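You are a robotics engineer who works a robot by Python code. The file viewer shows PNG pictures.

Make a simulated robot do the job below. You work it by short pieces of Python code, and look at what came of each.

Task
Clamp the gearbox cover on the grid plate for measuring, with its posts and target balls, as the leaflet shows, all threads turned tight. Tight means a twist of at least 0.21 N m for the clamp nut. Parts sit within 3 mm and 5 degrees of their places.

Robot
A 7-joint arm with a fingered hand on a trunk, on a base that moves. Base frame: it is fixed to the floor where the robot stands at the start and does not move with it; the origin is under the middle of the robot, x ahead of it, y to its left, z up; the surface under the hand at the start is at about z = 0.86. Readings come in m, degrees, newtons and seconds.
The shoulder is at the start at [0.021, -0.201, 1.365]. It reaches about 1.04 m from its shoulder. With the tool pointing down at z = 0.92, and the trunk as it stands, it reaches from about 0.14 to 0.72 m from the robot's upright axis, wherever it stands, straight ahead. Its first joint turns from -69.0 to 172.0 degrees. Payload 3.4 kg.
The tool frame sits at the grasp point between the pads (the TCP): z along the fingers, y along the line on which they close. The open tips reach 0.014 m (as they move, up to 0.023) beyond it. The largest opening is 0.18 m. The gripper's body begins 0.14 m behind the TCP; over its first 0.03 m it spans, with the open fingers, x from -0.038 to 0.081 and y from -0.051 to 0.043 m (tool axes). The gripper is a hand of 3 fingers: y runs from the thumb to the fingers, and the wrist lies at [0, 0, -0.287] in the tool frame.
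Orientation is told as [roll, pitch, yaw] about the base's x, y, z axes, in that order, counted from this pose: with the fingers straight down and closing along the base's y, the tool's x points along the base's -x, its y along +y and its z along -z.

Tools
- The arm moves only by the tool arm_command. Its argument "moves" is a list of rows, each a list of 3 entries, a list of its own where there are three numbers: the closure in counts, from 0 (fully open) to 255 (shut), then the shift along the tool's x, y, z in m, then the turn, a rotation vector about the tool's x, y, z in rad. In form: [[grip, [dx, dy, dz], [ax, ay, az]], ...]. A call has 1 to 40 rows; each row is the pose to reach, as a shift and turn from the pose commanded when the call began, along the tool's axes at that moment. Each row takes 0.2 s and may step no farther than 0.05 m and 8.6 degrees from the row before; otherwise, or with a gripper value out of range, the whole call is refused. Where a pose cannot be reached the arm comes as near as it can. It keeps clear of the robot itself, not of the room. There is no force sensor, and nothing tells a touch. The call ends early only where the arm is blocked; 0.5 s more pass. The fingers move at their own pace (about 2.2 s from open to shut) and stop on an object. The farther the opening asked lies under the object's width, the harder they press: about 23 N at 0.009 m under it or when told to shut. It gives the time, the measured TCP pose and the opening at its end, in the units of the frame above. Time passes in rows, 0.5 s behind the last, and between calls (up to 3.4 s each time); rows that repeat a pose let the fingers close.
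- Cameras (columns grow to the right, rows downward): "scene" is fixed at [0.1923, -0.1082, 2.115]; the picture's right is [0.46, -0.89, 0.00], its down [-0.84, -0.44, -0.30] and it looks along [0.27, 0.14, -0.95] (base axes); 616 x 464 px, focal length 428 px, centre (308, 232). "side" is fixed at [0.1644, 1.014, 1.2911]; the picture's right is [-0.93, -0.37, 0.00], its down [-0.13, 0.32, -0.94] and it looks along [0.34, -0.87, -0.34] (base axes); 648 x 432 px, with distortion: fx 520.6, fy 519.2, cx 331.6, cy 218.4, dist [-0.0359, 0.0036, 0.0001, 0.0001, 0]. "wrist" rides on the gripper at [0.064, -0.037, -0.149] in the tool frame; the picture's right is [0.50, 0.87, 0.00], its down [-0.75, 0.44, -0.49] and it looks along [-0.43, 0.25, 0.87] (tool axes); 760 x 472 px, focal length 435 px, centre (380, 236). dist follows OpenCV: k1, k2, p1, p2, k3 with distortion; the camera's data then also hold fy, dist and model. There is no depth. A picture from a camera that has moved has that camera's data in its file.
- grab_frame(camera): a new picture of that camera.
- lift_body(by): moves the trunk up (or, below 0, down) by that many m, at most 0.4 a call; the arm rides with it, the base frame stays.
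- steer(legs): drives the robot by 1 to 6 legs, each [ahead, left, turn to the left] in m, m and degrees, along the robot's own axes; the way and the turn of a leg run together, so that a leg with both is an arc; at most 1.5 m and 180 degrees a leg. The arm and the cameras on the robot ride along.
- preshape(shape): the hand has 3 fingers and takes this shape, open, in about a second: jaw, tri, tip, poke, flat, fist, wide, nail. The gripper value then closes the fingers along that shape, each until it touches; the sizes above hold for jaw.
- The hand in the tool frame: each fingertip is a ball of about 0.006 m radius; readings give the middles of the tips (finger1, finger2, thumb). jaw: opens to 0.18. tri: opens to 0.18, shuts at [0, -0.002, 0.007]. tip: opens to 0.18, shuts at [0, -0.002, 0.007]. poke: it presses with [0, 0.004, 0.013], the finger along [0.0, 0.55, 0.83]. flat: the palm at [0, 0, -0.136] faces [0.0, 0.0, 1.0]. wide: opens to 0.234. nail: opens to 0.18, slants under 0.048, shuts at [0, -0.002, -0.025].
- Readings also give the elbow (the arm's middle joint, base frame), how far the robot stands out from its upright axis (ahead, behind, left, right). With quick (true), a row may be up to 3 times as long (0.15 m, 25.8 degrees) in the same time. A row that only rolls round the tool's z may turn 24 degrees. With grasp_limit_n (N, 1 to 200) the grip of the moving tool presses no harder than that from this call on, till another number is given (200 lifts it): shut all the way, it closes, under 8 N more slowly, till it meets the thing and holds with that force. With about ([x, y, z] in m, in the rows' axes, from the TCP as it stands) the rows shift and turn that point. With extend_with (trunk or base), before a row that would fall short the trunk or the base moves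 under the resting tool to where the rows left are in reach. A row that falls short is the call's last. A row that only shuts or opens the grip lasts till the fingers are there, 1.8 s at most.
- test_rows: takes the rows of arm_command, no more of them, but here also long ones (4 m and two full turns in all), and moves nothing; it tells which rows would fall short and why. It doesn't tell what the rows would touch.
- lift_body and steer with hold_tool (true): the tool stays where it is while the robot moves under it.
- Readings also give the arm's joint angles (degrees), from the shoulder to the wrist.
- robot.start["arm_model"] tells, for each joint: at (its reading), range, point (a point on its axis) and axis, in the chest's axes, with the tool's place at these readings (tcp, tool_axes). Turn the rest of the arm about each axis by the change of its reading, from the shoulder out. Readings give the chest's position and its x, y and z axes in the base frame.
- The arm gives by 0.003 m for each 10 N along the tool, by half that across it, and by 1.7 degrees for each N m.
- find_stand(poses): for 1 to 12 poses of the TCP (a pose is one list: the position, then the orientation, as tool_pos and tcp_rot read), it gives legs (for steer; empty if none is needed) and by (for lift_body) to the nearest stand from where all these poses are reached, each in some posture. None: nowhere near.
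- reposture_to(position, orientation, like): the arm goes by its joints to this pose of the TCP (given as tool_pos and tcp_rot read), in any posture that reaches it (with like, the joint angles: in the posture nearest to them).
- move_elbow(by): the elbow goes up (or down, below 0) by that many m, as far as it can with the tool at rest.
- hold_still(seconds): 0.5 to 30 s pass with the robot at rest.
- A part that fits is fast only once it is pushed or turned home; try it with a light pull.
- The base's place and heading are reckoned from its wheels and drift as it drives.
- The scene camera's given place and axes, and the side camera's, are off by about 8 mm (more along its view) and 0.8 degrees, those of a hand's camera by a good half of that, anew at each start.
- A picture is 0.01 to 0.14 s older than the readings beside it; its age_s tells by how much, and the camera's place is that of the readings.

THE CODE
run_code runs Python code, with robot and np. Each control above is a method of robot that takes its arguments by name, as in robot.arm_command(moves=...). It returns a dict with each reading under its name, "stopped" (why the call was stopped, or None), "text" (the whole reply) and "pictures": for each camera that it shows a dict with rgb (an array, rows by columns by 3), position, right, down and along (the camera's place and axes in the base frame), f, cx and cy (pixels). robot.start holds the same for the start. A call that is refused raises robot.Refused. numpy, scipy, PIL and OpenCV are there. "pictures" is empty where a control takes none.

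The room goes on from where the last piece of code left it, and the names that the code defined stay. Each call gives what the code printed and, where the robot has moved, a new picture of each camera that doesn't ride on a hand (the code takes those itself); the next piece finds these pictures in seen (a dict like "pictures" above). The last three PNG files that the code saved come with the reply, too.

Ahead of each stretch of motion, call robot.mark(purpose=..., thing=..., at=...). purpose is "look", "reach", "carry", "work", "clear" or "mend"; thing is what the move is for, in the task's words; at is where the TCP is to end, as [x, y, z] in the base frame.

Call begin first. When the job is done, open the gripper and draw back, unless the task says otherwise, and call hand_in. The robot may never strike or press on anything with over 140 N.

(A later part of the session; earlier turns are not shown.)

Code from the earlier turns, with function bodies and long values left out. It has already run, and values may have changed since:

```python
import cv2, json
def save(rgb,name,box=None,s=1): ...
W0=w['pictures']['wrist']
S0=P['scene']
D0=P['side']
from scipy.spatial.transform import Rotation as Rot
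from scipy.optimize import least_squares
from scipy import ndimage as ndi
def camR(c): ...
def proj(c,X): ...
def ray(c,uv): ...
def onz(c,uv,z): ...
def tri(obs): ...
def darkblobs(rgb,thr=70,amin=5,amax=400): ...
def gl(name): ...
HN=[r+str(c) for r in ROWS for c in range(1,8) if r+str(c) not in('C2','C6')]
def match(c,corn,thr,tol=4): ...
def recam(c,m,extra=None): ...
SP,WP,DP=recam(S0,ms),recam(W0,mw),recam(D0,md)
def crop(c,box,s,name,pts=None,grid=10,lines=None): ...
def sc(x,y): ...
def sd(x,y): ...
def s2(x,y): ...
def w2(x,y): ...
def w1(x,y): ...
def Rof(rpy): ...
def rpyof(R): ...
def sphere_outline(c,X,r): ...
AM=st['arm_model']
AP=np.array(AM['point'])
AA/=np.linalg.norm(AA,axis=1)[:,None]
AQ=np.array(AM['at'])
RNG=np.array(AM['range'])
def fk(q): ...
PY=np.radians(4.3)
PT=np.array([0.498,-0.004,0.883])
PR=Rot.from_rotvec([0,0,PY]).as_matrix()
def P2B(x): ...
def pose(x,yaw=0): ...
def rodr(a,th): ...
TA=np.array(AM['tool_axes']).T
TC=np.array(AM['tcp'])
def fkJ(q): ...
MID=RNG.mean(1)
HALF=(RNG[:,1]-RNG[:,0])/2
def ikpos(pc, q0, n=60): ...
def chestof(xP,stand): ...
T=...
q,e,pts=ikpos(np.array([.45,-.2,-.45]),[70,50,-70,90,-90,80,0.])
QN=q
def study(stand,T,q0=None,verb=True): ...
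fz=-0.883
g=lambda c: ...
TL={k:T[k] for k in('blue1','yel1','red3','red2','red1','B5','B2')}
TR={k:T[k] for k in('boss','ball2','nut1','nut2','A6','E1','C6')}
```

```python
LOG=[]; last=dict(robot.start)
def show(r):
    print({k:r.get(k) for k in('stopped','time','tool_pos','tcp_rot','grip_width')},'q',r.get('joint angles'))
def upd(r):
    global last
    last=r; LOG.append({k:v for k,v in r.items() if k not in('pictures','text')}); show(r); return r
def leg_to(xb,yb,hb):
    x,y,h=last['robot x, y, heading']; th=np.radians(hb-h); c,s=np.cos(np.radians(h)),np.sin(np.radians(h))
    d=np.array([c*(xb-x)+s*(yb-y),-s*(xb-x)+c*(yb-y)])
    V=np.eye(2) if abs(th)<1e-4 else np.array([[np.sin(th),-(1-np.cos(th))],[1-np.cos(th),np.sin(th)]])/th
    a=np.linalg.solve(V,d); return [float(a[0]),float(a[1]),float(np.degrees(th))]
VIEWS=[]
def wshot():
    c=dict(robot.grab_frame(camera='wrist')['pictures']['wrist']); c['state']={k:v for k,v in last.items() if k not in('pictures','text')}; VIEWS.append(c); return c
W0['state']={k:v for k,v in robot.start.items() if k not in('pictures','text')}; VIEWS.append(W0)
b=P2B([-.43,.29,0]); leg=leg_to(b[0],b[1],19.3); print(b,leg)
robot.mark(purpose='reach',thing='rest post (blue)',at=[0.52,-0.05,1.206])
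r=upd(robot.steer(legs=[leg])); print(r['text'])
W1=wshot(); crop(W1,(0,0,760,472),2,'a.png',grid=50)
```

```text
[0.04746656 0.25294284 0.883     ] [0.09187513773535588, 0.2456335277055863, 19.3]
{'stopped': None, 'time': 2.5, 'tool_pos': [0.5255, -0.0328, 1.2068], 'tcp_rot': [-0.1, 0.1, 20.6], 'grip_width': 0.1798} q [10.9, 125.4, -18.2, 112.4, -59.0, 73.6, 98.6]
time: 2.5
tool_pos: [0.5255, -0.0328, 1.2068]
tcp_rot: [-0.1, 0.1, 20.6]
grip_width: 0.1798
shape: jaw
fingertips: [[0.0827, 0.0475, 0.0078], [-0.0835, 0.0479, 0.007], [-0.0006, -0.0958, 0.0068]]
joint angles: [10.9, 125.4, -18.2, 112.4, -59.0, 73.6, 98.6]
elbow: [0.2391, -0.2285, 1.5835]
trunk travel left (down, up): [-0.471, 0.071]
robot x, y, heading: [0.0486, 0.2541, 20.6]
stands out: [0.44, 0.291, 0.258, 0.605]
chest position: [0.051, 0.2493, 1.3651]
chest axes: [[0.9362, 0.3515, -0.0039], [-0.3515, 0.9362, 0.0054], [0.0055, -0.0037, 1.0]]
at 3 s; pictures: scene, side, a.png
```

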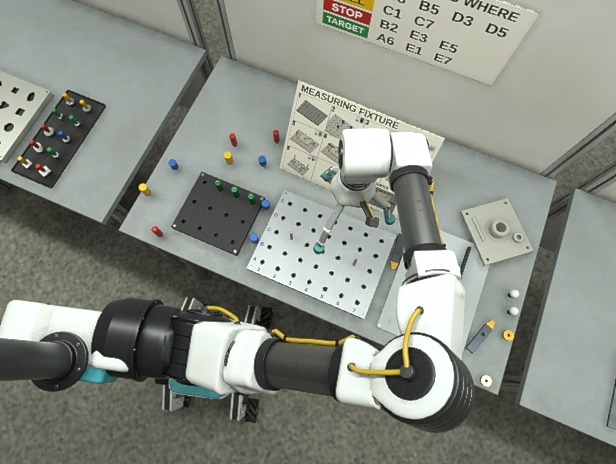

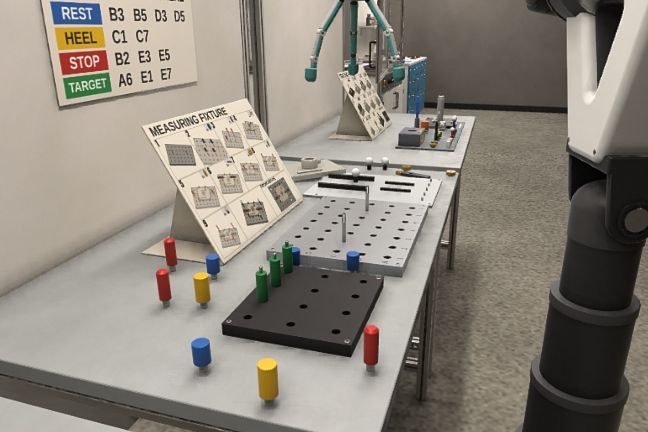

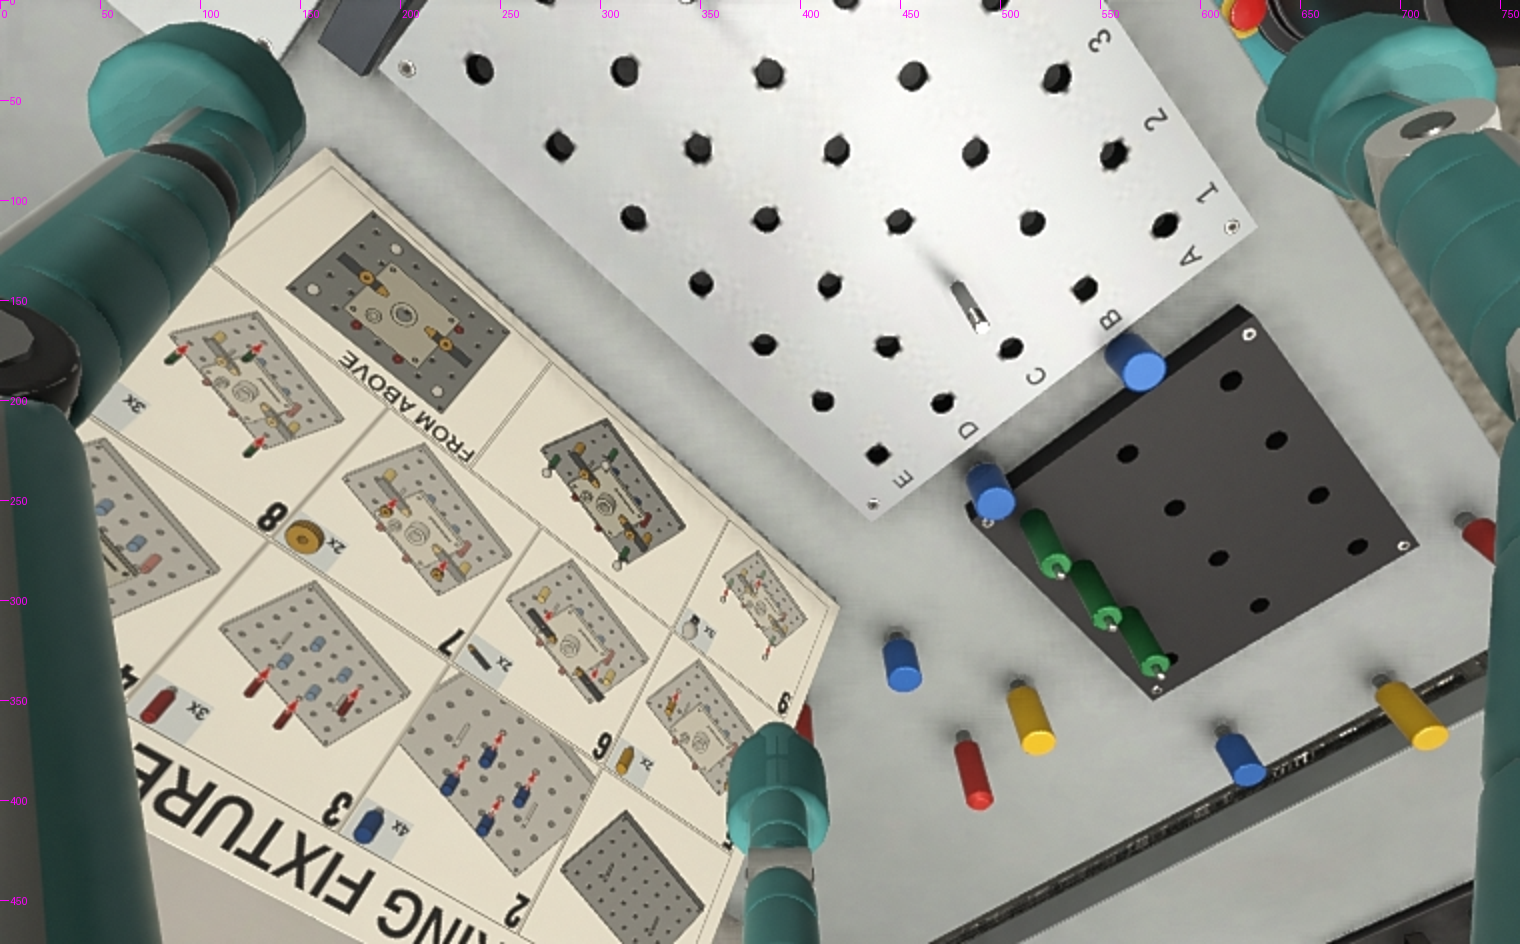

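```python
cw1={'E7':(480/2,68/2),'E1':(878/2,454/2),'A1':(1164/2,225/2),'A2':(1113/2,155/2),'C5':(769/2,73/2)}
cw1={'E7':(480/2,68/2),'E1':(878/2,454/2),'A1':(1164/2,225/2),'A3':(1057/2,77/2)}
m1=match(W1,cw1,70); print(len(m1),sorted(m1))
W1P=recam(W1,m1); print(W1P['position'],W1['position'])
L=np.array([gl(k) for k in m1]); print(np.abs(proj(W1P,L)-np.array(list(m1.values()))).max())
# leaflet plane
bl=np.array([.203,.229,-.018]); br=np.array([.2,-.188,-.018]); tl=np.array([.353,.23,.244]); 
ex=(br-bl)/np.linalg.norm(br-bl); ey=tl-bl; ey-=ex*(ex@ey); Hh=np.linalg.norm(ey); ey/=Hh
def rect(c,o,ex,ey,w,h,res):
    xs=np.arange(0,w,res); ys=np.arange(h,0,-res); X=o+xs[None,:,None]*ex+ys[:,None,None]*ey
    uv=proj(c,X.reshape(-1,3)).reshape(len(ys),len(xs),2).astype(np.float32)-.5
    return cv2.remap(np.asarray(c['rgb']).astype(np.uint8),uv[...,0],uv[...,1],cv2.INTER_CUBIC)
save(rect(W1P,bl,ex,ey,.42,.30,.00028),'a.png')
# from-above panel by its plate corners
src=np.array([(441,413),(287,288),(374,210),(510,331)],np.float32)/2-.5
dst=np.array([(0,0),(1110,0),(1110,810),(0,810)],np.float32)+40
Hm=cv2.getPerspectiveTransform(src,dst); save(cv2.warpPerspective(np.asarray(W1['rgb']).astype(np.uint8),Hm,(1190,890),flags=cv2.INTER_CUBIC),'b.png')
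crop(W1,(330,90,500,250),7,'c.png')
```

```text
24 ['A1', 'A2', 'A3', 'B1', 'B2', 'B3', 'B4', 'C1', 'C3', 'C4', 'C5', 'D1', 'D2', 'D3', 'D4', 'D5', 'D6', 'E1', 'E2', 'E3', 'E4', 'E5', 'E6', 'E7']
[-0.02890328 -0.0883394   0.46486291] [ 0.4796 -0.0903  1.3539]
0.3804037842870116
at 3 s; pictures: a.png, b.png, c.png
```

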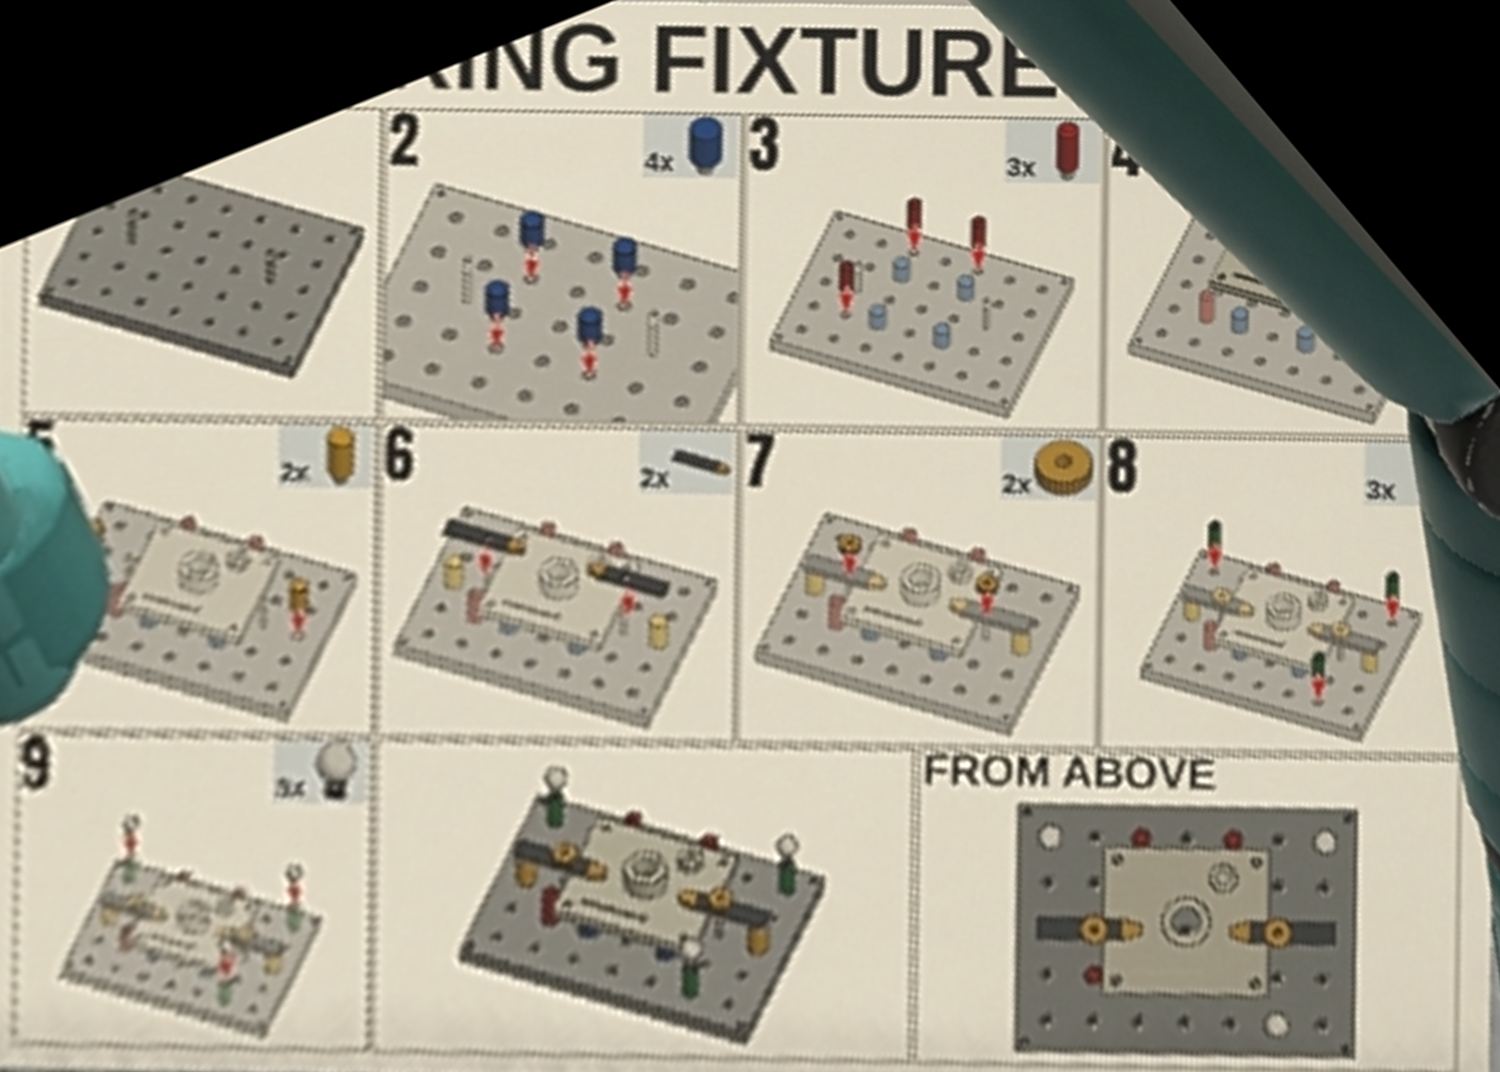

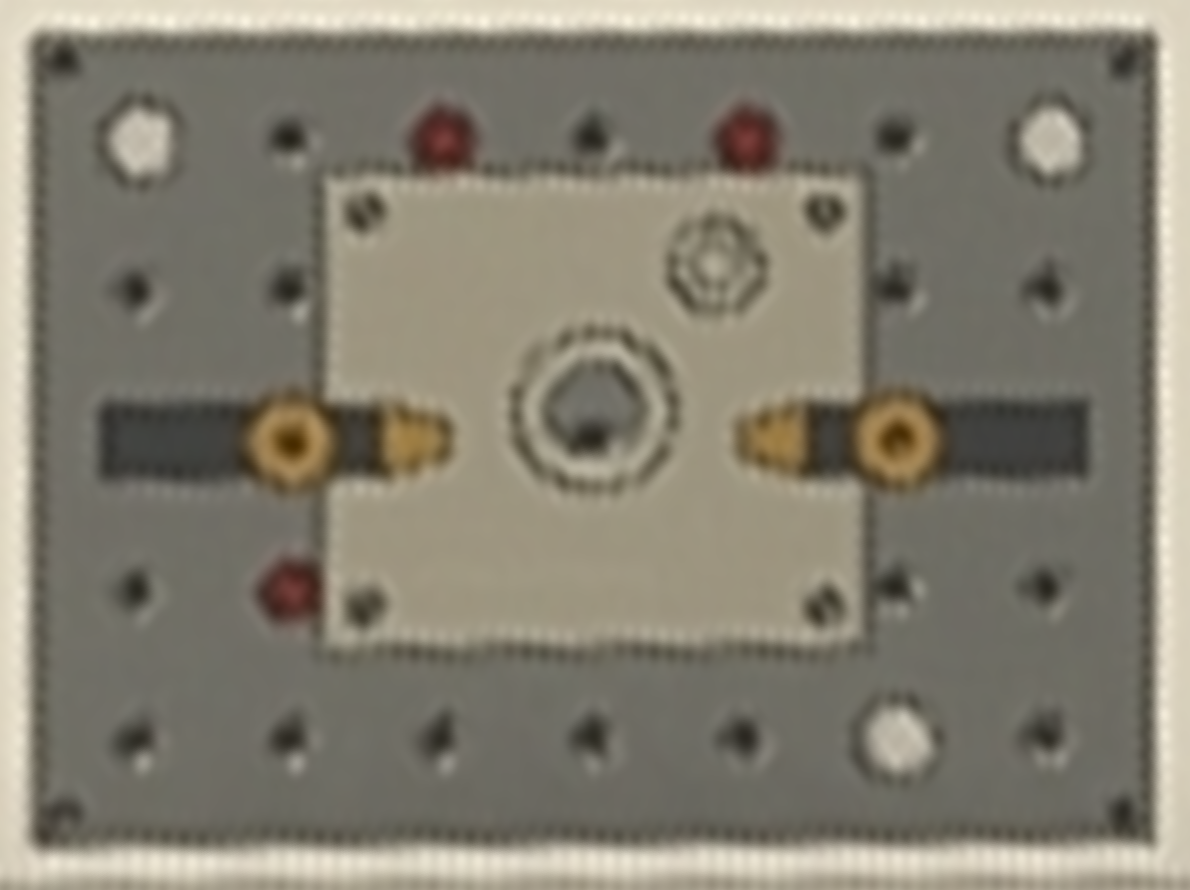

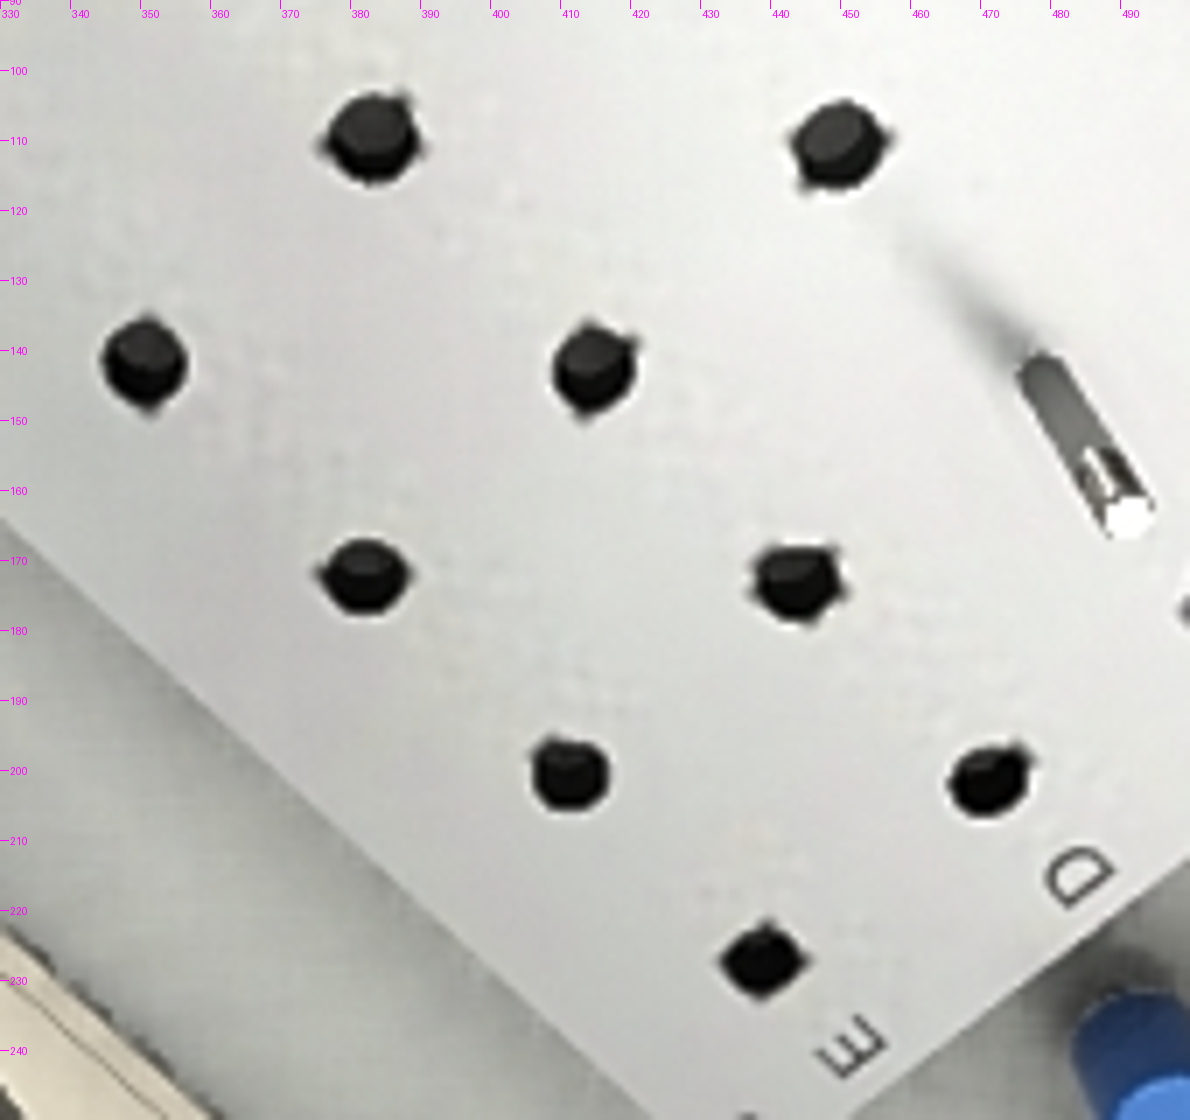

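```python
for c in VIEWS:
    s=c['state']; Rt=Rof(s['tcp_rot']); print((Rt.T@(c['position']-np.array(s['tool_pos']))).round(5),(Rt.T@camR(c)).T.round(4).tolist())
def tips_r(r): 
    return np.round(np.array(r['fingertips']),4).tolist()
def ikfull(pc,Rc,q0,n=80):
    q=np.array(q0,float)
    for it in range(n):
        p,R,pts,J=fkJ(q); e=np.r_[pc-p,Rot.from_matrix(Rc@R.T).as_rotvec()]
        Ji=J.T@np.linalg.inv(J@J.T+1e-5*np.eye(6)); x=(q-MID)/HALF; g=-x**5*0.15*(it<n-10); g[6]=0
        dq=Ji@e+(np.eye(7)-Ji@J)@g; m=np.abs(dq).max()
        if m>.3: dq*=.3/m
        q=np.clip(q+np.degrees(dq),RNG[:,0],RNG[:,1])
    return q,np.linalg.norm(e)
def tochest(p,R,s=None):
    s=s or last; C=np.array(s['chest axes']).T; return C.T@(np.array(p)-np.array(s['chest position'])),C.T@R
for k,x in dict(blue4=[-.046,.2,.08],blue3=[.063,.21,.08],blue2=[.195,.286,.08],blue1=[.07,.535,.08],D3=[.05,.05,.08],B5=[-.05,-.05,.08],red3=[.2865,.28,.03],red1=[-.143,.47,.03]).items():
    pc,_=tochest(P2B(x),np.eye(3)); q,e,pts=ikpos(pc,QN,80); q[6]=0
    p,R,_,_=fkJ(q); C=np.array(last['chest axes']).T
    print(k,q.round(0),'yaw at j7=0',rpyof(C@R)[2].round(0))
def lerp_rows(p0,R0_,way,step=0.04,astep=7.5):
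    pass
pt=np.array(last['tool_pos']); Rt=Rof(last['tcp_rot'])
tg=P2B([-.046,.2,.09]); Rg=Rof([0,0,110])
print(robot.test_rows(moves=[[190,(Rt.T@(tg-pt)).tolist(),Rot.from_matrix(Rt.T@Rg).as_rotvec().tolist()]])['text'])
```

```text
[ 0.06339 -0.03725 -0.14785] [[0.5013, 0.8653, 0.0016], [-0.7526, 0.437, -0.4926], [-0.4269, 0.2457, 0.8703]]
[ 0.06345 -0.03793 -0.14692] [[0.5012, 0.8653, -0.0006], [-0.7528, 0.4357, -0.4934], [-0.4267, 0.2478, 0.8698]]
blue4 [  74.   63.  -91.  125. -104.   82.    0.] yaw at j7=0 174.0
blue3 [ 78.  57. -92. 106. -99.  80.   0.] yaw at j7=0 160.0
blue2 [ 82.  39. -94.  74. -93.  79.   0.] yaw at j7=0 146.0
blue1 [ 84.   9. -98.  68. -92.  79.   0.] yaw at j7=0 170.0
D3 [ 65.  80. -79. 109. -99.  78.   0.] yaw at j7=0 141.0
B5 [ 47. 103. -73. 121. -95.  64.   0.] yaw at j7=0 131.0
red3 [ 77.  28. -91.  44. -93.  77.   0.] yaw at j7=0 128.0
red1 [  79.   12. -104.  105. -105.   77.    0.] yaw at j7=0 -154.0
every row is in reach
fingertips at the last pose, as now bent (base frame): [[0.42, 0.098, 0.967], [0.363, 0.254, 0.967], [0.526, 0.226, 0.967]]
at 3 s; pictures: scene, side
```

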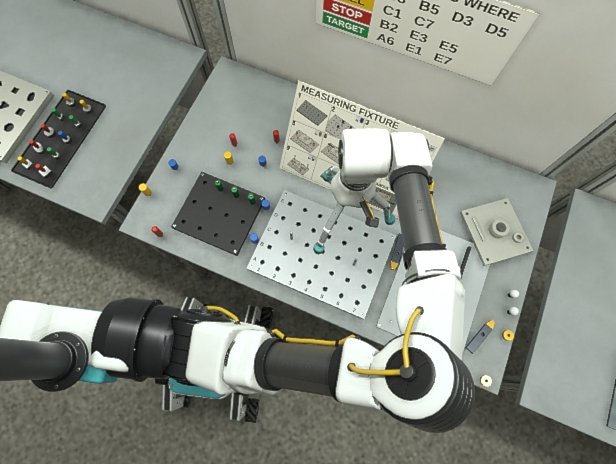

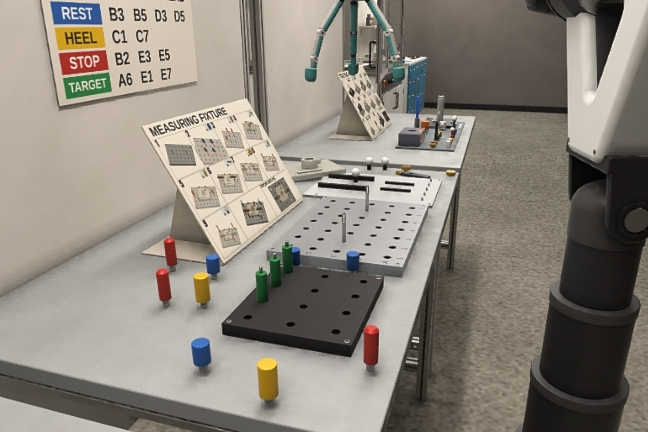

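```python
def rowsto(p0,Rs,poses,g=190):
    return [[g,(Rs.T@(np.array(p)-p0)).tolist(),Rot.from_matrix(Rs.T@R).as_rotvec().tolist()] for p,R in poses]
seq=[(P2B([0,.06,.2]),Rof([0,0,130])),(P2B([-.046,.2,.09]),Rof([0,0,244])),(P2B([.05,.05,.04]),Rof([0,0,244])),(P2B([.195,.286,.03]),Rof([0,0,244])),(P2B([-.05,-.05,.04]),Rof([0,0,244])),(P2B([.07,.535,.02]),Rof([0,0,244])),(P2B([-.143,.47,.03]),Rof([0,0,244])),(P2B([.2865,.28,.03]),Rof([0,0,290]))]
print(robot.test_rows(moves=rowsto(pt,Rt,seq))['text'])
q0=np.array(last['joint angles']); q1,e=ikfull(*tochest(*seq[1]),[74,63,-91,125,-104,82,-70]); print(q1.round(0),e)
C=np.array(last['chest axes']).T
for s in np.linspace(0,1,8):
    p,R,pts,_=fkJ(q0+(q1-q0)*s); pb=C@p+last['chest position']; print((PR.T@(pb-PT)).round(3),rpyof(C@R).round(0))
```

```text
would fall short: row 2, 3, 4, 5, 6, 7, 8 (row 2: joint 2, 7 at its end (1 is at the shoulder); short by 0.073 m and 96.0 degrees; another posture of the arm reaches the last pose; with extend_with the robot looks for a place from which the rows are in reach)
fingertips at the last pose, as now bent (base frame): [[0.778, 0.392, 0.907], [0.835, 0.236, 0.907], [0.671, 0.265, 0.907]]
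[  76.   63.  -92.  125. -103.   82.  -70.] 2.362021805114492e-16
[ 0.022 -0.025  0.327] [-0.  0. 21.]
[ 0.001 -0.034  0.275] [ 4. -1. 45.]
[-0.016 -0.017  0.222] [ 6. -5. 73.]
[-0.028  0.021  0.175] [  5. -10. 103.]
[-0.038  0.07   0.139] [ -0. -12. 137.]
[-0.045  0.121  0.114] [ -5.  -9. 172.]
[-0.048  0.166  0.098] [  -6.   -3. -152.]
[-0.046  0.2    0.09 ] [  -0.   -0. -116.]
at 3 s; pictures: scene, side
```

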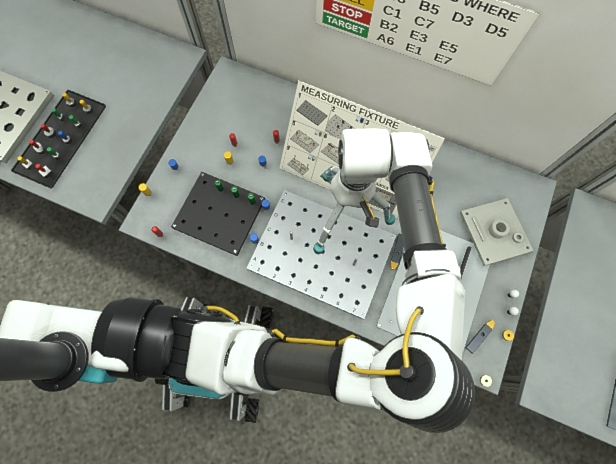

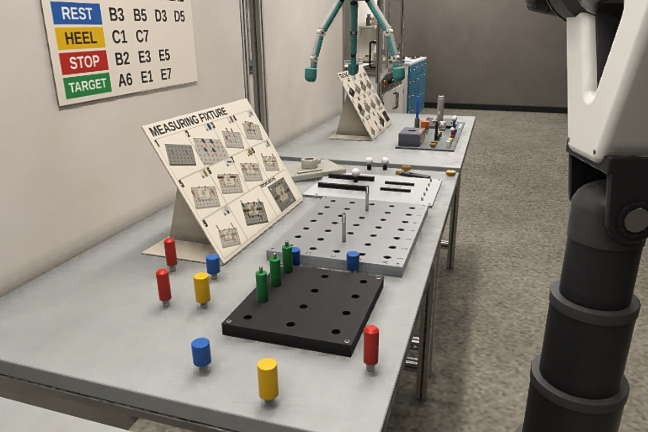

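```python
tg=P2B([-.040,.19,.16])
q1,e=ikfull(*tochest(tg,Rof([0,0,244])),[76,63,-91,125,-104,82,-70]); print(q1.round(0),e)
robot.mark(purpose='reach',thing='rest post (blue)',at=P2B([-.046,.2,.017]).round(3).tolist())
r=upd(robot.reposture_to(position=tg.tolist(),orientation=[0,0,-116],like=q1.tolist())); print(r['text'])
W2=wshot(); crop(W2,(0,0,760,472),2,'a.png',grid=50)
```

```text
[ 87.  65. -92. 127. -94.  87. -72.] 9.41240679130082e-16
{'stopped': None, 'time': 7.2, 'tool_pos': [0.4449, 0.1828, 1.0429], 'tcp_rot': [-0.2, -0.1, -116.1], 'grip_width': 0.1798} q [82.8, 64.2, -87.8, 127.5, -95.2, 88.7, -70.0]
time: 7.2
tool_pos: [0.4449, 0.1828, 1.0429]
tcp_rot: [-0.2, -0.1, -116.1]
grip_width: 0.1798
shape: jaw
fingertips: [[0.0827, 0.0475, 0.0078], [-0.0835, 0.0479, 0.007], [-0.0006, -0.0958, 0.0068]]
joint angles: [82.8, 64.2, -87.8, 127.5, -95.2, 88.7, -70.0]
elbow: [0.4346, -0.1692, 1.3459]
trunk travel left (down, up): [-0.471, 0.071]
robot x, y, heading: [0.047, 0.2537, 20.4]
stands out: [0.454, 0.29, 0.258, 0.61]
chest position: [0.052, 0.2499, 1.3684]
chest axes: [[0.9362, 0.3515, -0.0046], [-0.3515, 0.9362, 0.0048], [0.006, -0.0029, 1.0]]
at 7 s; pictures: scene, side, a.png
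```

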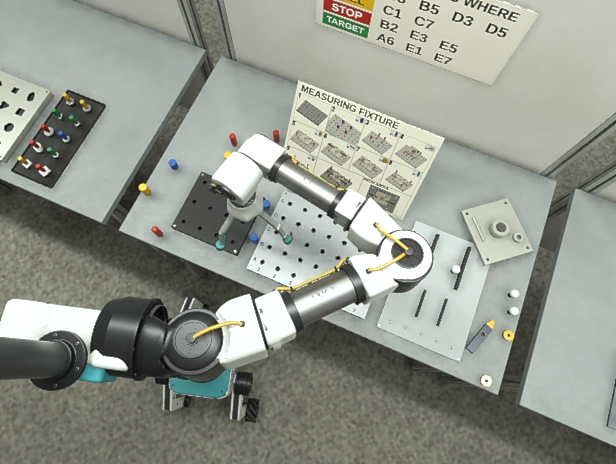

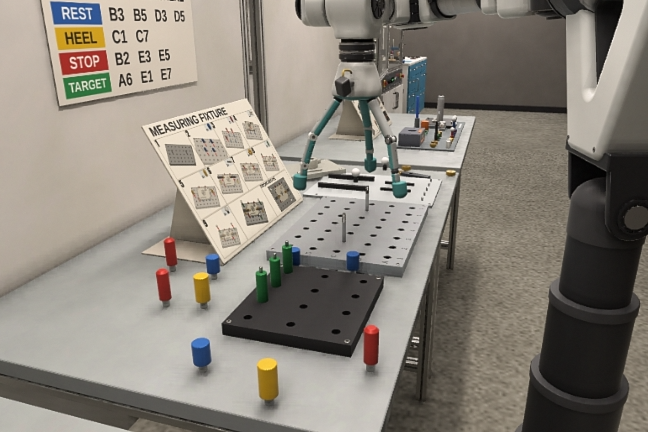

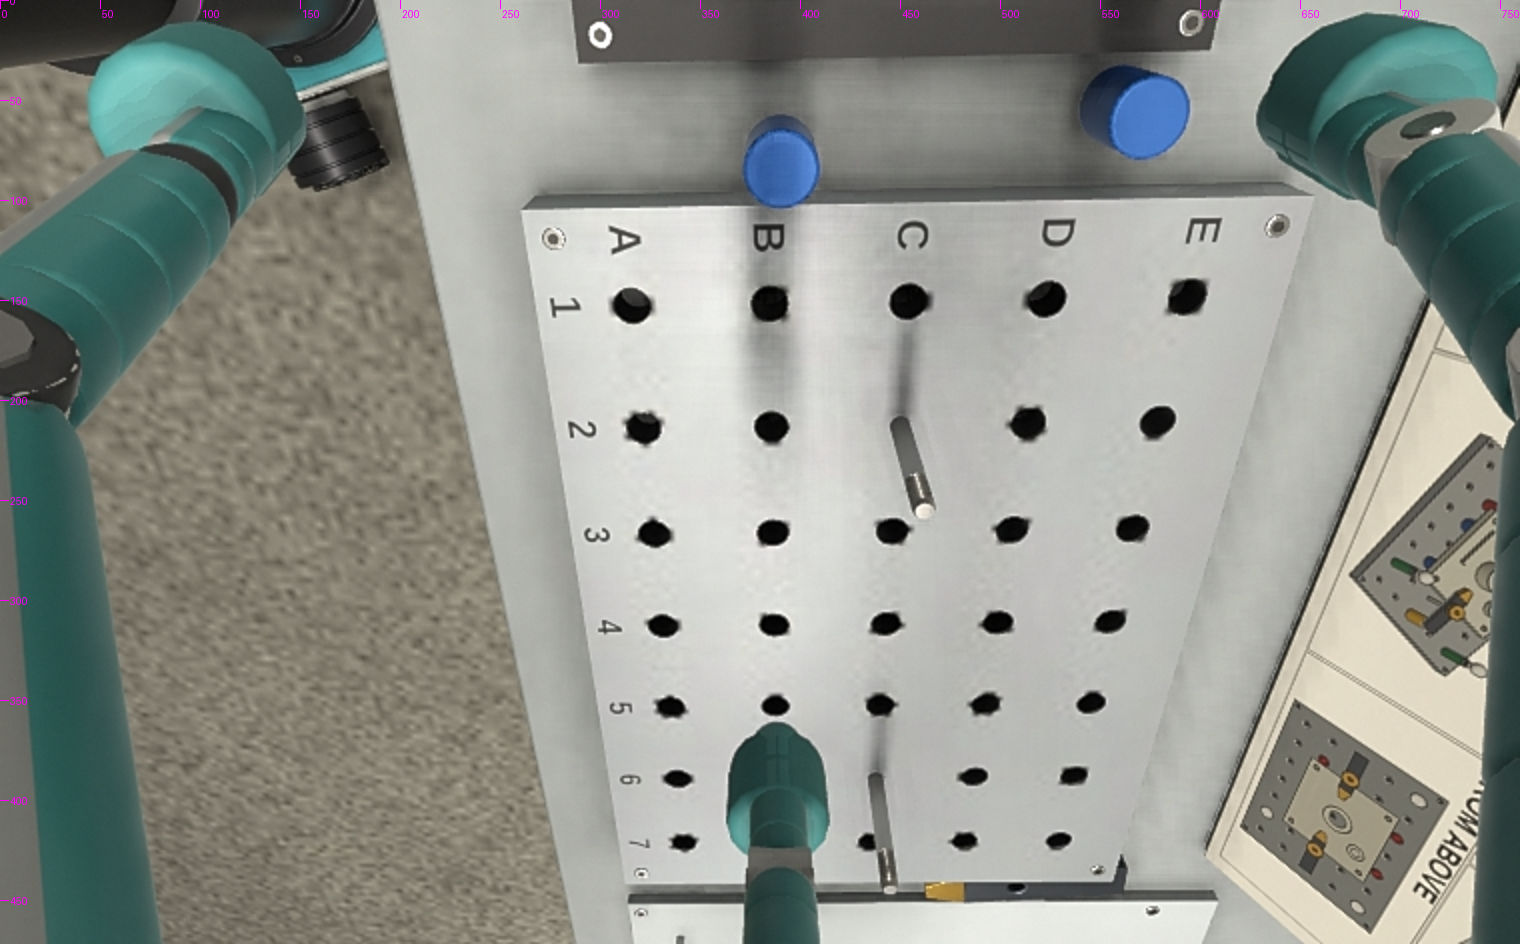

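```python
def setpose(c,R,t):
    d=dict(c); d['position']=np.array(t); d['right'],d['down'],d['along']=np.array(R).T; return d
def rays(c,UV):
    UV=np.atleast_2d(UV); x=(UV[:,0]-c['cx'])/c['f']; y=(UV[:,1]-c['cy'])/c.get('fy',c['f'])
    if c.get('dist') is not None:
        xy=cv2.undistortPoints(np.stack([x,y],1)[:,None,:].astype(float),np.eye(3),np.array(c['dist'],float))[:,0]; x,y=xy.T
    d=np.stack([x,y,np.ones_like(x)],1)@camR(c).T; return d/np.linalg.norm(d,axis=1)[:,None]
def onzs(c,UV,z):
    d=rays(c,UV); p=np.array(c['position']); return p+d*((z-p[2])/d[:,2])[:,None]
def samp(img,UV): 
    UV=np.asarray(UV); return ndi.map_coordinates(img,[UV[...,1]-.5,UV[...,0]-.5],order=1,mode='nearest')
def holes(cP,names=None,rh=0.0063,zz=0.0,cents=None):
    rgb=np.asarray(cP['rgb']).astype(float); g=rgb.mean(2); sat=(rgb.max(2)-rgb.min(2)); out={}
    th=np.linspace(0,2*np.pi,48,endpoint=False); rs=np.linspace(0.002,0.0105,35); Hh,Ww=g.shape
    for k in (names or HN):
        c0=gl(k) if cents is None else np.array(cents[k],float); ok=True
        if ((c0-cP['position'])@camR(cP))[2]<0.05: continue
        for it in range(3):
            X=c0+rs[None,:,None]*np.stack([np.cos(th),np.sin(th),0*th],1)[:,None,:]
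            UV=proj(cP,X.reshape(-1,3)).reshape(len(th),len(rs),2)
            if UV[...,0].min()<1 or UV[...,1].min()<1 or UV[...,0].max()>Ww-1 or UV[...,1].max()>Hh-1: ok=False;break
            v=samp(g,UV); s=samp(sat,UV); lo=v[:,:6].mean(1); hi=v[:,-5:].mean(1); pts=[]
            H0=np.median(hi)
            for i in range(len(th)):
                if hi[i]<0.8*H0 or hi[i]-lo[i]<0.4*hi[i] or s[i].max()>35: continue
                t=(hi[i]+min(lo[i],v[i].min()+10))/2; j=np.where(v[i]<t)[0]
                if len(j)==0 or j[-1]>=len(rs)-1: continue
                j=j[-1]; rr=rs[j]+(rs[1]-rs[0])*(t-v[i,j])/(v[i,j+1]-v[i,j]); pts.append(c0[:2]+rr*np.array([np.cos(th[i]),np.sin(th[i])]))
            if len(pts)<(38 if it==2 else 20): ok=False;break
            pts=np.array(pts)
            r=least_squares(lambda p:(np.linalg.norm(pts-p[:2]*1e-3,axis=1)-p[2]*1e-3)*1e3,[c0[0]*1e3,c0[1]*1e3,rh*1e3],loss='cauchy',f_scale=.15)
            c0=np.array([r.x[0]*1e-3,r.x[1]*1e-3,c0[2]])
        if ok and abs(r.x[2]*1e-3-rh)<0.0009 and np.median(np.abs(r.fun))<.35: out[k]=(proj(cP,c0)[0],r.x[2])
    return out
def pnp(cP,h):
    L=np.array([gl(k) for k in h]); U=np.array([v[0] for v in h.values()]); R=camR(cP); t=np.array(cP['position'])
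    f=lambda p:(proj(setpose(cP,Rot.from_rotvec(p[3:]).as_matrix()@R,t+p[:3]),L)-U).ravel()
    r=least_squares(f,np.zeros(6),loss='soft_l1',f_scale=.15)
    return setpose(cP,Rot.from_rotvec(r.x[3:]).as_matrix()@R,t+r.x[:3]),np.sqrt((r.fun**2).mean())
cw2={'A1':(632/2,305/2),'E1':(1187/2,297/2),'A7':(684/2,842/2),'E7':(1058/2,840/2)}
W2P=recam(W2,match(W2,cw2,60))
for c,cp in((W0,WP),(W1,W1P),(W2,W2P)):
    h=holes(cp); cp2,e=pnp(cp,h); h=holes(cp2); cp2,e=pnp(cp2,h); c['h']=h; c['P']=cp2
    print(len(h),round(e,3),np.median([v[1] for v in h.values()]).round(2),cp2['position'].round(4))
W0['stand']=0; W1['stand']=1; W2['stand']=1
def calib(views,prior=True,verb=True):
    stands=sorted({v['stand'] for v in views})
    def unpack(p): return Rot.from_rotvec(p[3:6]).as_matrix(),p[:3],p[6],{s:p[7+3*i:10+3*i] for i,s in enumerate(stands)}
    def f(p):
        dR,dt,z,S=unpack(p); res=[]
        for i,v in enumerate(views):
            x,y,a=S[v['stand']]; Rp=rodr([0,0,1],a); tp=np.array([x,y,z]); n=p[7+3*len(stands)+6*i:][:6]
            R=Rot.from_rotvec(n[3:]).as_matrix()@camR(v)@dR; t=v['position']+camR(v)@dt+n[:3]
            L=np.array([gl(k) for k in v['h']])@Rp.T+tp; U=np.array([u[0] for u in v['h'].values()])
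            res+= [(proj(setpose(v,R,t),L)-U).ravel()/.15, n[:3]/.0003, n[3:]/np.radians(.06)]
        res+=[p[:3]/.004,p[3:6]/np.radians(.6)]
        return np.concatenate(res)
    p0=np.r_[np.zeros(6),.883,np.tile([.498,-.004,PY],len(stands)),np.zeros(6*len(views))]
    r=least_squares(f,p0,x_scale=.001); cov=np.linalg.inv(r.jac.T@r.jac); sdv=np.sqrt(np.diag(cov))
    if verb:
        print('dt mm',(r.x[:3]*1e3).round(2),'+-',(sdv[:3]*1e3).round(2),'dR deg',np.degrees(r.x[3:6]).round(2),'+-',np.degrees(sdv[3:6]).round(2),'z',r.x[6].round(4),sdv[6].round(4))
        n=r.x[7+3*len(stands):].reshape(-1,6); print('view resid',np.c_[n[:,:3]*1e3,np.degrees(n[:,3:])].round(2)[-8:])
        print({s:(v[0].round(4),v[1].round(4),np.degrees(v[2]).round(2)) for s,v in unpack(r.x)[3].items()})
    return unpack(r.x)
dRc,dtc,zP,STD=calib(VIEWS)
```

```text
31 0.11 6.34 [-0.2466 -0.4528  0.4657]
22 0.074 6.65 [-0.0291 -0.085   0.4664]
30 0.104 6.67 [-0.0494  0.256   0.3026]
dt mm [-2.66  4.55  2.58] +- [1.6  2.09 3.5 ] dR deg [-0.76 -0.26  0.28] +- [0.04 0.27 0.47] z 0.8885 0.004
view resid [[-0.   -0.    0.01 -0.01  0.01  0.  ]
 [ 0.01  0.01  0.59  0.03 -0.01 -0.04]
 [-0.01 -0.01 -0.6   0.01  0.01  0.04]]
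{0: (np.float64(0.5049), np.float64(-0.0078), np.float64(3.89)), 1: (np.float64(0.5075), np.float64(-0.0002), np.float64(4.46))}
at 7 s; pictures: none, as the robot has not moved
```

```python
from scipy.interpolate import CubicSpline
CMD={'p':tg.copy(),'yaw':244.0,'tilt':np.zeros(2),'g':0}
def Rcmd(yaw,tilt): return Rot.from_rotvec(np.radians([tilt[0],tilt[1],0])).as_matrix()@Rof([0,0,yaw])
def send(seq,test=False,**kw):
    # seq: list of (g,p,yaw,tilt) absolute in the base frame
    R_=Rcmd(CMD['yaw'],CMD['tilt']); p_=CMD['p']
    rows=[[int(round(g)),(R_.T@(np.array(p)-p_)).tolist(),Rot.from_matrix(R_.T@Rcmd(y,t)).as_rotvec().tolist()] for g,p,y,t in seq]
    if test: return robot.test_rows(moves=rows)['text'].split('\n')[0]
    r=robot.arm_command(moves=rows,**kw)
    g,p,y,t=seq[-1]; CMD.update(p=np.array(p,float),yaw=float(y),tilt=np.array(t,float),g=int(round(g)))
    upd(r)
    if r['stopped']: print('STOPPED',r['text'])
    return r
def path(pts,yaw=None,tilt=None,g=None,v=0.04,w=7.5,nmin=2,rnd=0.04,yspan=(0,1),gspan=(0,0),start=None):
    s0=start or CMD
    P_=[np.array(s0['p'],float)]+[np.array(p,float) for p in pts]
    D=[P_[0]]
    for i in range(1,len(P_)-1):
        a,b,c=P_[i-1],P_[i],P_[i+1]; la,lc=np.linalg.norm(a-b),np.linalg.norm(c-b)
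        ra=min(rnd,la*(.5 if i>1 else .6)); rc=min(rnd,lc*(.5 if i<len(P_)-2 else .6))
        A=b+(a-b)/max(la,1e-9)*ra; Cc=b+(c-b)/max(lc,1e-9)*rc
        for t in np.linspace(0,1,12): D.append((1-t)**2*A+2*t*(1-t)*b+t*t*Cc)
    D.append(P_[-1]); D=np.array(D); s=np.r_[0,np.cumsum(np.linalg.norm(np.diff(D,axis=0),axis=1)+1e-9)]
    y0=s0['yaw']; y1=y0 if yaw is None else yaw; t0=np.array(s0['tilt'],float); t1=t0 if tilt is None else np.array(tilt,float)
    g0=s0['g']; g1=g0 if g is None else g
    def ease(u,a=.25):
        u=np.clip(u,0,1); k=1/(1-a)
        return np.where(u<a,k*u*u/(2*a),np.where(u>1-a,1-k*(1-u)**2/(2*a),k*(u-a/2)))
    ang=np.hypot(abs(y1-y0),np.linalg.norm(t1-t0))
    n=int(max(nmin,np.ceil(s[-1]/v/.75),np.ceil(ang/w/.85/(yspan[1]-yspan[0]))))
    out=[]
    for i in range(1,n+1):
        u=i/n; e=float(ease(u)); ey=float(ease((u-yspan[0])/(yspan[1]-yspan[0]),.15))
        eg=1. if gspan[1]<=gspan[0] and u>=gspan[0] else (0. if gspan[1]<=gspan[0] else np.clip((u-gspan[0])/(gspan[1]-gspan[0]),0,1))
        out.append((g0+(g1-g0)*eg,np.array([np.interp(e*s[-1],s,D[:,k]) for k in range(3)]),y0+(y1-y0)*ey,t0+(t1-t0)*ey))
    return out
def endof(seq): g,p,y,t=seq[-1]; return dict(g=g,p=p,yaw=y,tilt=t)
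STAND=1
def P2B(x): 
    a,b,h=STD[STAND]; return np.asarray(x,float)@rodr([0,0,1],h).T+np.array([a,b,zP])
def B2P(x):
    a,b,h=STD[STAND]; return (np.asarray(x,float)-np.array([a,b,zP]))@rodr([0,0,1],h)
def camP(c):
    R=camR(c)@dRc; t=c['position']+camR(c)@dtc; return setpose(c,rodr([0,0,1],STD[c['stand']][2]).T@R,B2P(t))
def look(fit=True):
    c=wshot(); c['stand']=STAND; c['cmd']=dict(CMD); cp=camP(c); c['P0']=cp; c['P']=cp; c['h']={}
    if fit:
        h=holes(cp,FREE)
        if len(h)>=6:
            cp,e=pnp(cp,h); h=holes(cp,FREE); cp,e=pnp(cp,h); c['h']=h; c['P']=cp
            print('holes',len(h),'rms',round(e,3),'cam shift mm',((cp['position']-c['P0']['position'])*1e3).round(1))
    return c
FREE=list(HN)
seq=path([P2B([-.0464,.2005,.062])],g=192,nmin=9)
print(send(seq,test=True))
r=send(seq); print(tips_r(r))
W3=look(); crop(W3,(0,0,760,472),2,'a.png',grid=50); 
```

```text
every row is in reach
{'stopped': None, 'time': 9.5, 'tool_pos': [0.4454, 0.1953, 0.9497], 'tcp_rot': [-0.2, -0.2, -116.1], 'grip_width': 0.0427} q [75.5, 60.3, -94.2, 123.1, -105.4, 80.2, -68.8]
[[0.0253, 0.014, 0.0083], [-0.0251, 0.014, 0.0083], [-0.0001, -0.028, 0.0074]]
holes 19 rms 0.115 cam shift mm [ 0.8  0.7 -0. ]
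at 10 s; pictures: scene, side, a.png
```

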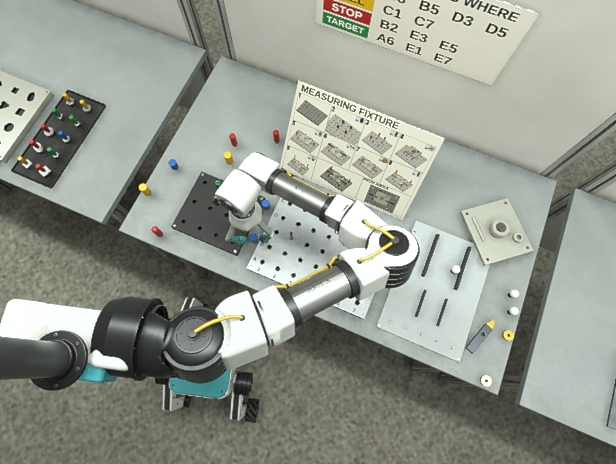

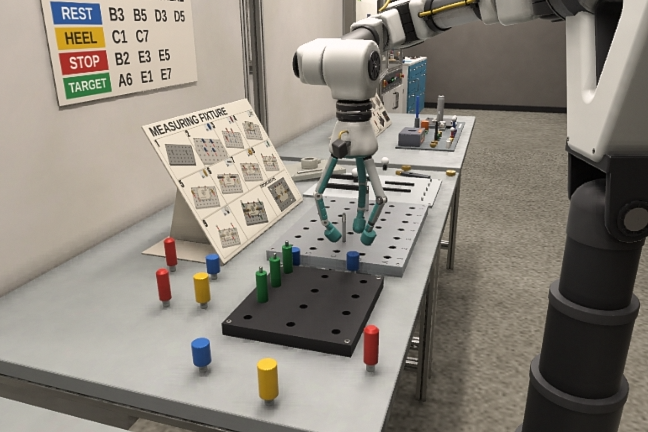

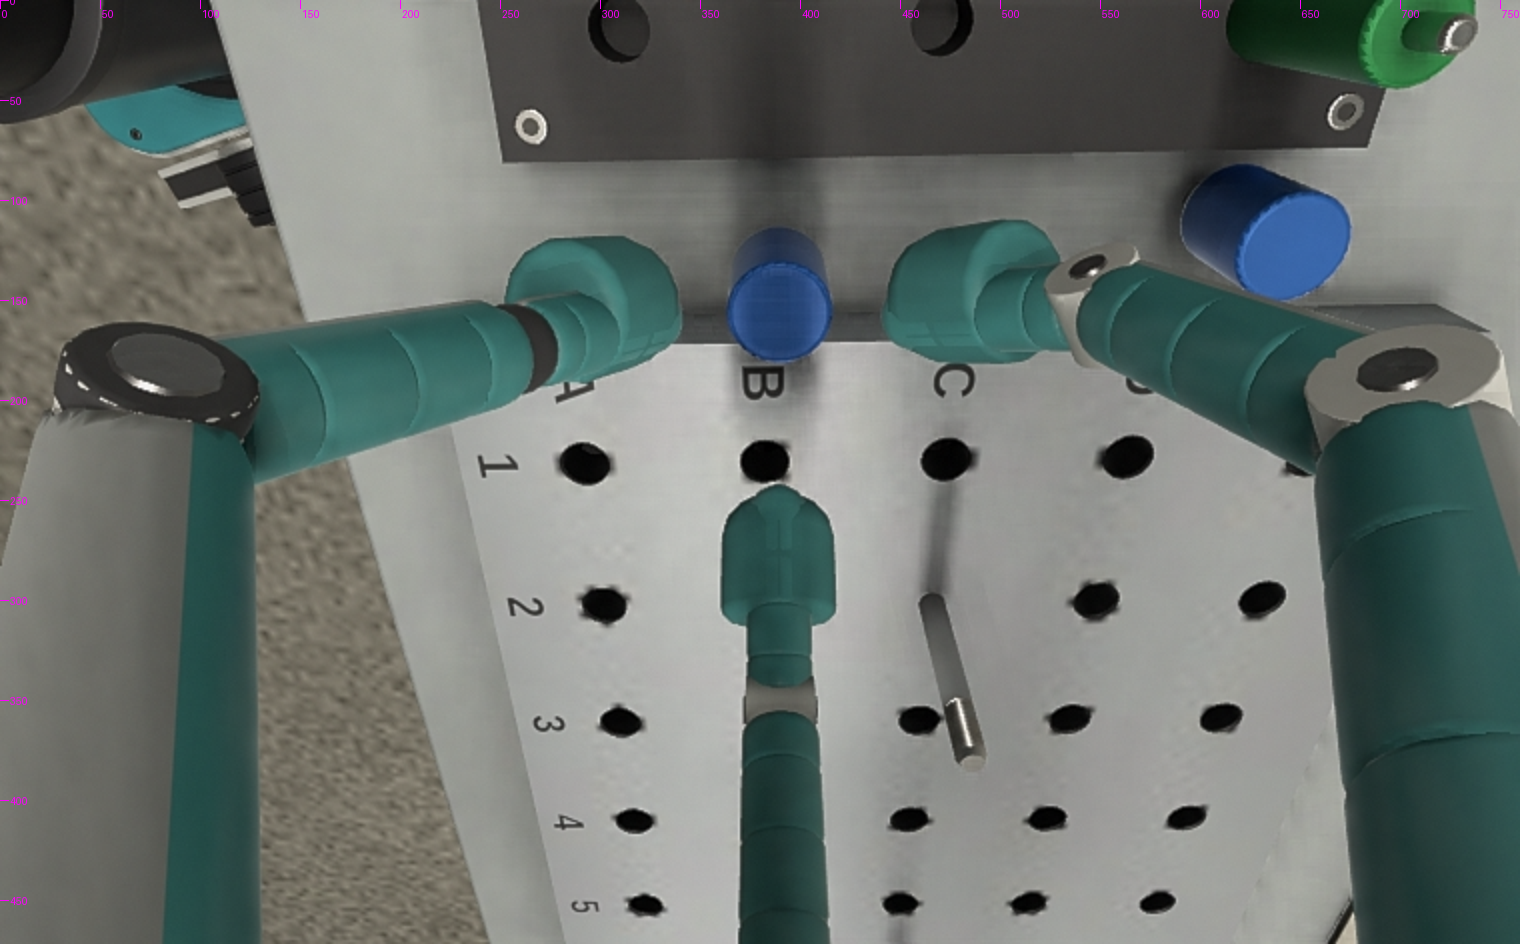

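```python
dRc,dtc,zP,STD=calib(VIEWS)
MOUNT_R=np.array([[.5,.8660254,0],[-.7535,.4350,-.4930],[-.4269,.2465,.8700]]).T; u,s_,vt=np.linalg.svd(MOUNT_R); MOUNT_R=u@vt
MOUNT_T=np.array([.0641,-.037,-.1485])
for c in VIEWS:
    s=c['state']; Rt=Rof(s['tcp_rot']); print((Rt.T@(c['position']-np.array(s['tool_pos']))).round(5),np.degrees(Rot.from_matrix(Rt.T@camR(c)@MOUNT_R.T).as_rotvec()).round(2))
def toolP(cp):
    # tool pose in the plate frame from a (true) camera pose
    Rb=camR(cp)@dRc.T; tb=cp['position']-Rb@dtc; Rt=Rb@MOUNT_R.T; return tb-Rt@MOUNT_T,Rt
p,R=toolP(W3['P']); print(p,rpyof(R))
tips=p+np.array(last['fingertips'])@R.T
def sidecam(pic): return dict(DP,rgb=pic['rgb'])
def scenecam(pic): return dict(SP,rgb=pic['rgb'])
D=sidecam(seen['side'])
crop(D,(300,130,400,280),8,'a.png',lines=[sphere_outline(D,t,.006) for t in tips])
crop(W3['P'],(230,90,550,340),4.5,'b.png',lines=[sphere_outline(W3['P'],t,.006) for t in tips])
```

```text
dt mm [-3.    4.58  2.59] +- [1.57 2.09 3.5 ] dR deg [-0.75 -0.19  0.12] +- [0.04 0.26 0.45] z 0.8886 0.004
view resid [[-0.    0.    0.03  0.01  0.01  0.  ]
 [ 0.02  0.01  0.62  0.04 -0.01 -0.04]
 [-0.24 -0.32 -0.61 -0.01  0.01  0.04]
 [ 0.23  0.31 -0.04  0.03  0.03  0.  ]]
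{0: (np.float64(0.5037), np.float64(-0.0075), np.float64(4.07)), 1: (np.float64(0.5076), np.float64(-0.0004), np.float64(4.64))}
[ 0.06339 -0.03725 -0.14785] [ 0.09 -0.02 -0.09]
[ 0.06345 -0.03793 -0.14692] [-0.04 -0.01 -0.08]
[ 0.06408 -0.03672 -0.14908] [0.12 0.01 0.19]
[ 0.06347 -0.03721 -0.14839] [0.03 0.08 0.11]
[-0.04650473  0.20026174  0.06086241] [  -0.27375779   -0.12282227 -120.85890956]
at 10 s; pictures: a.png, b.png
```

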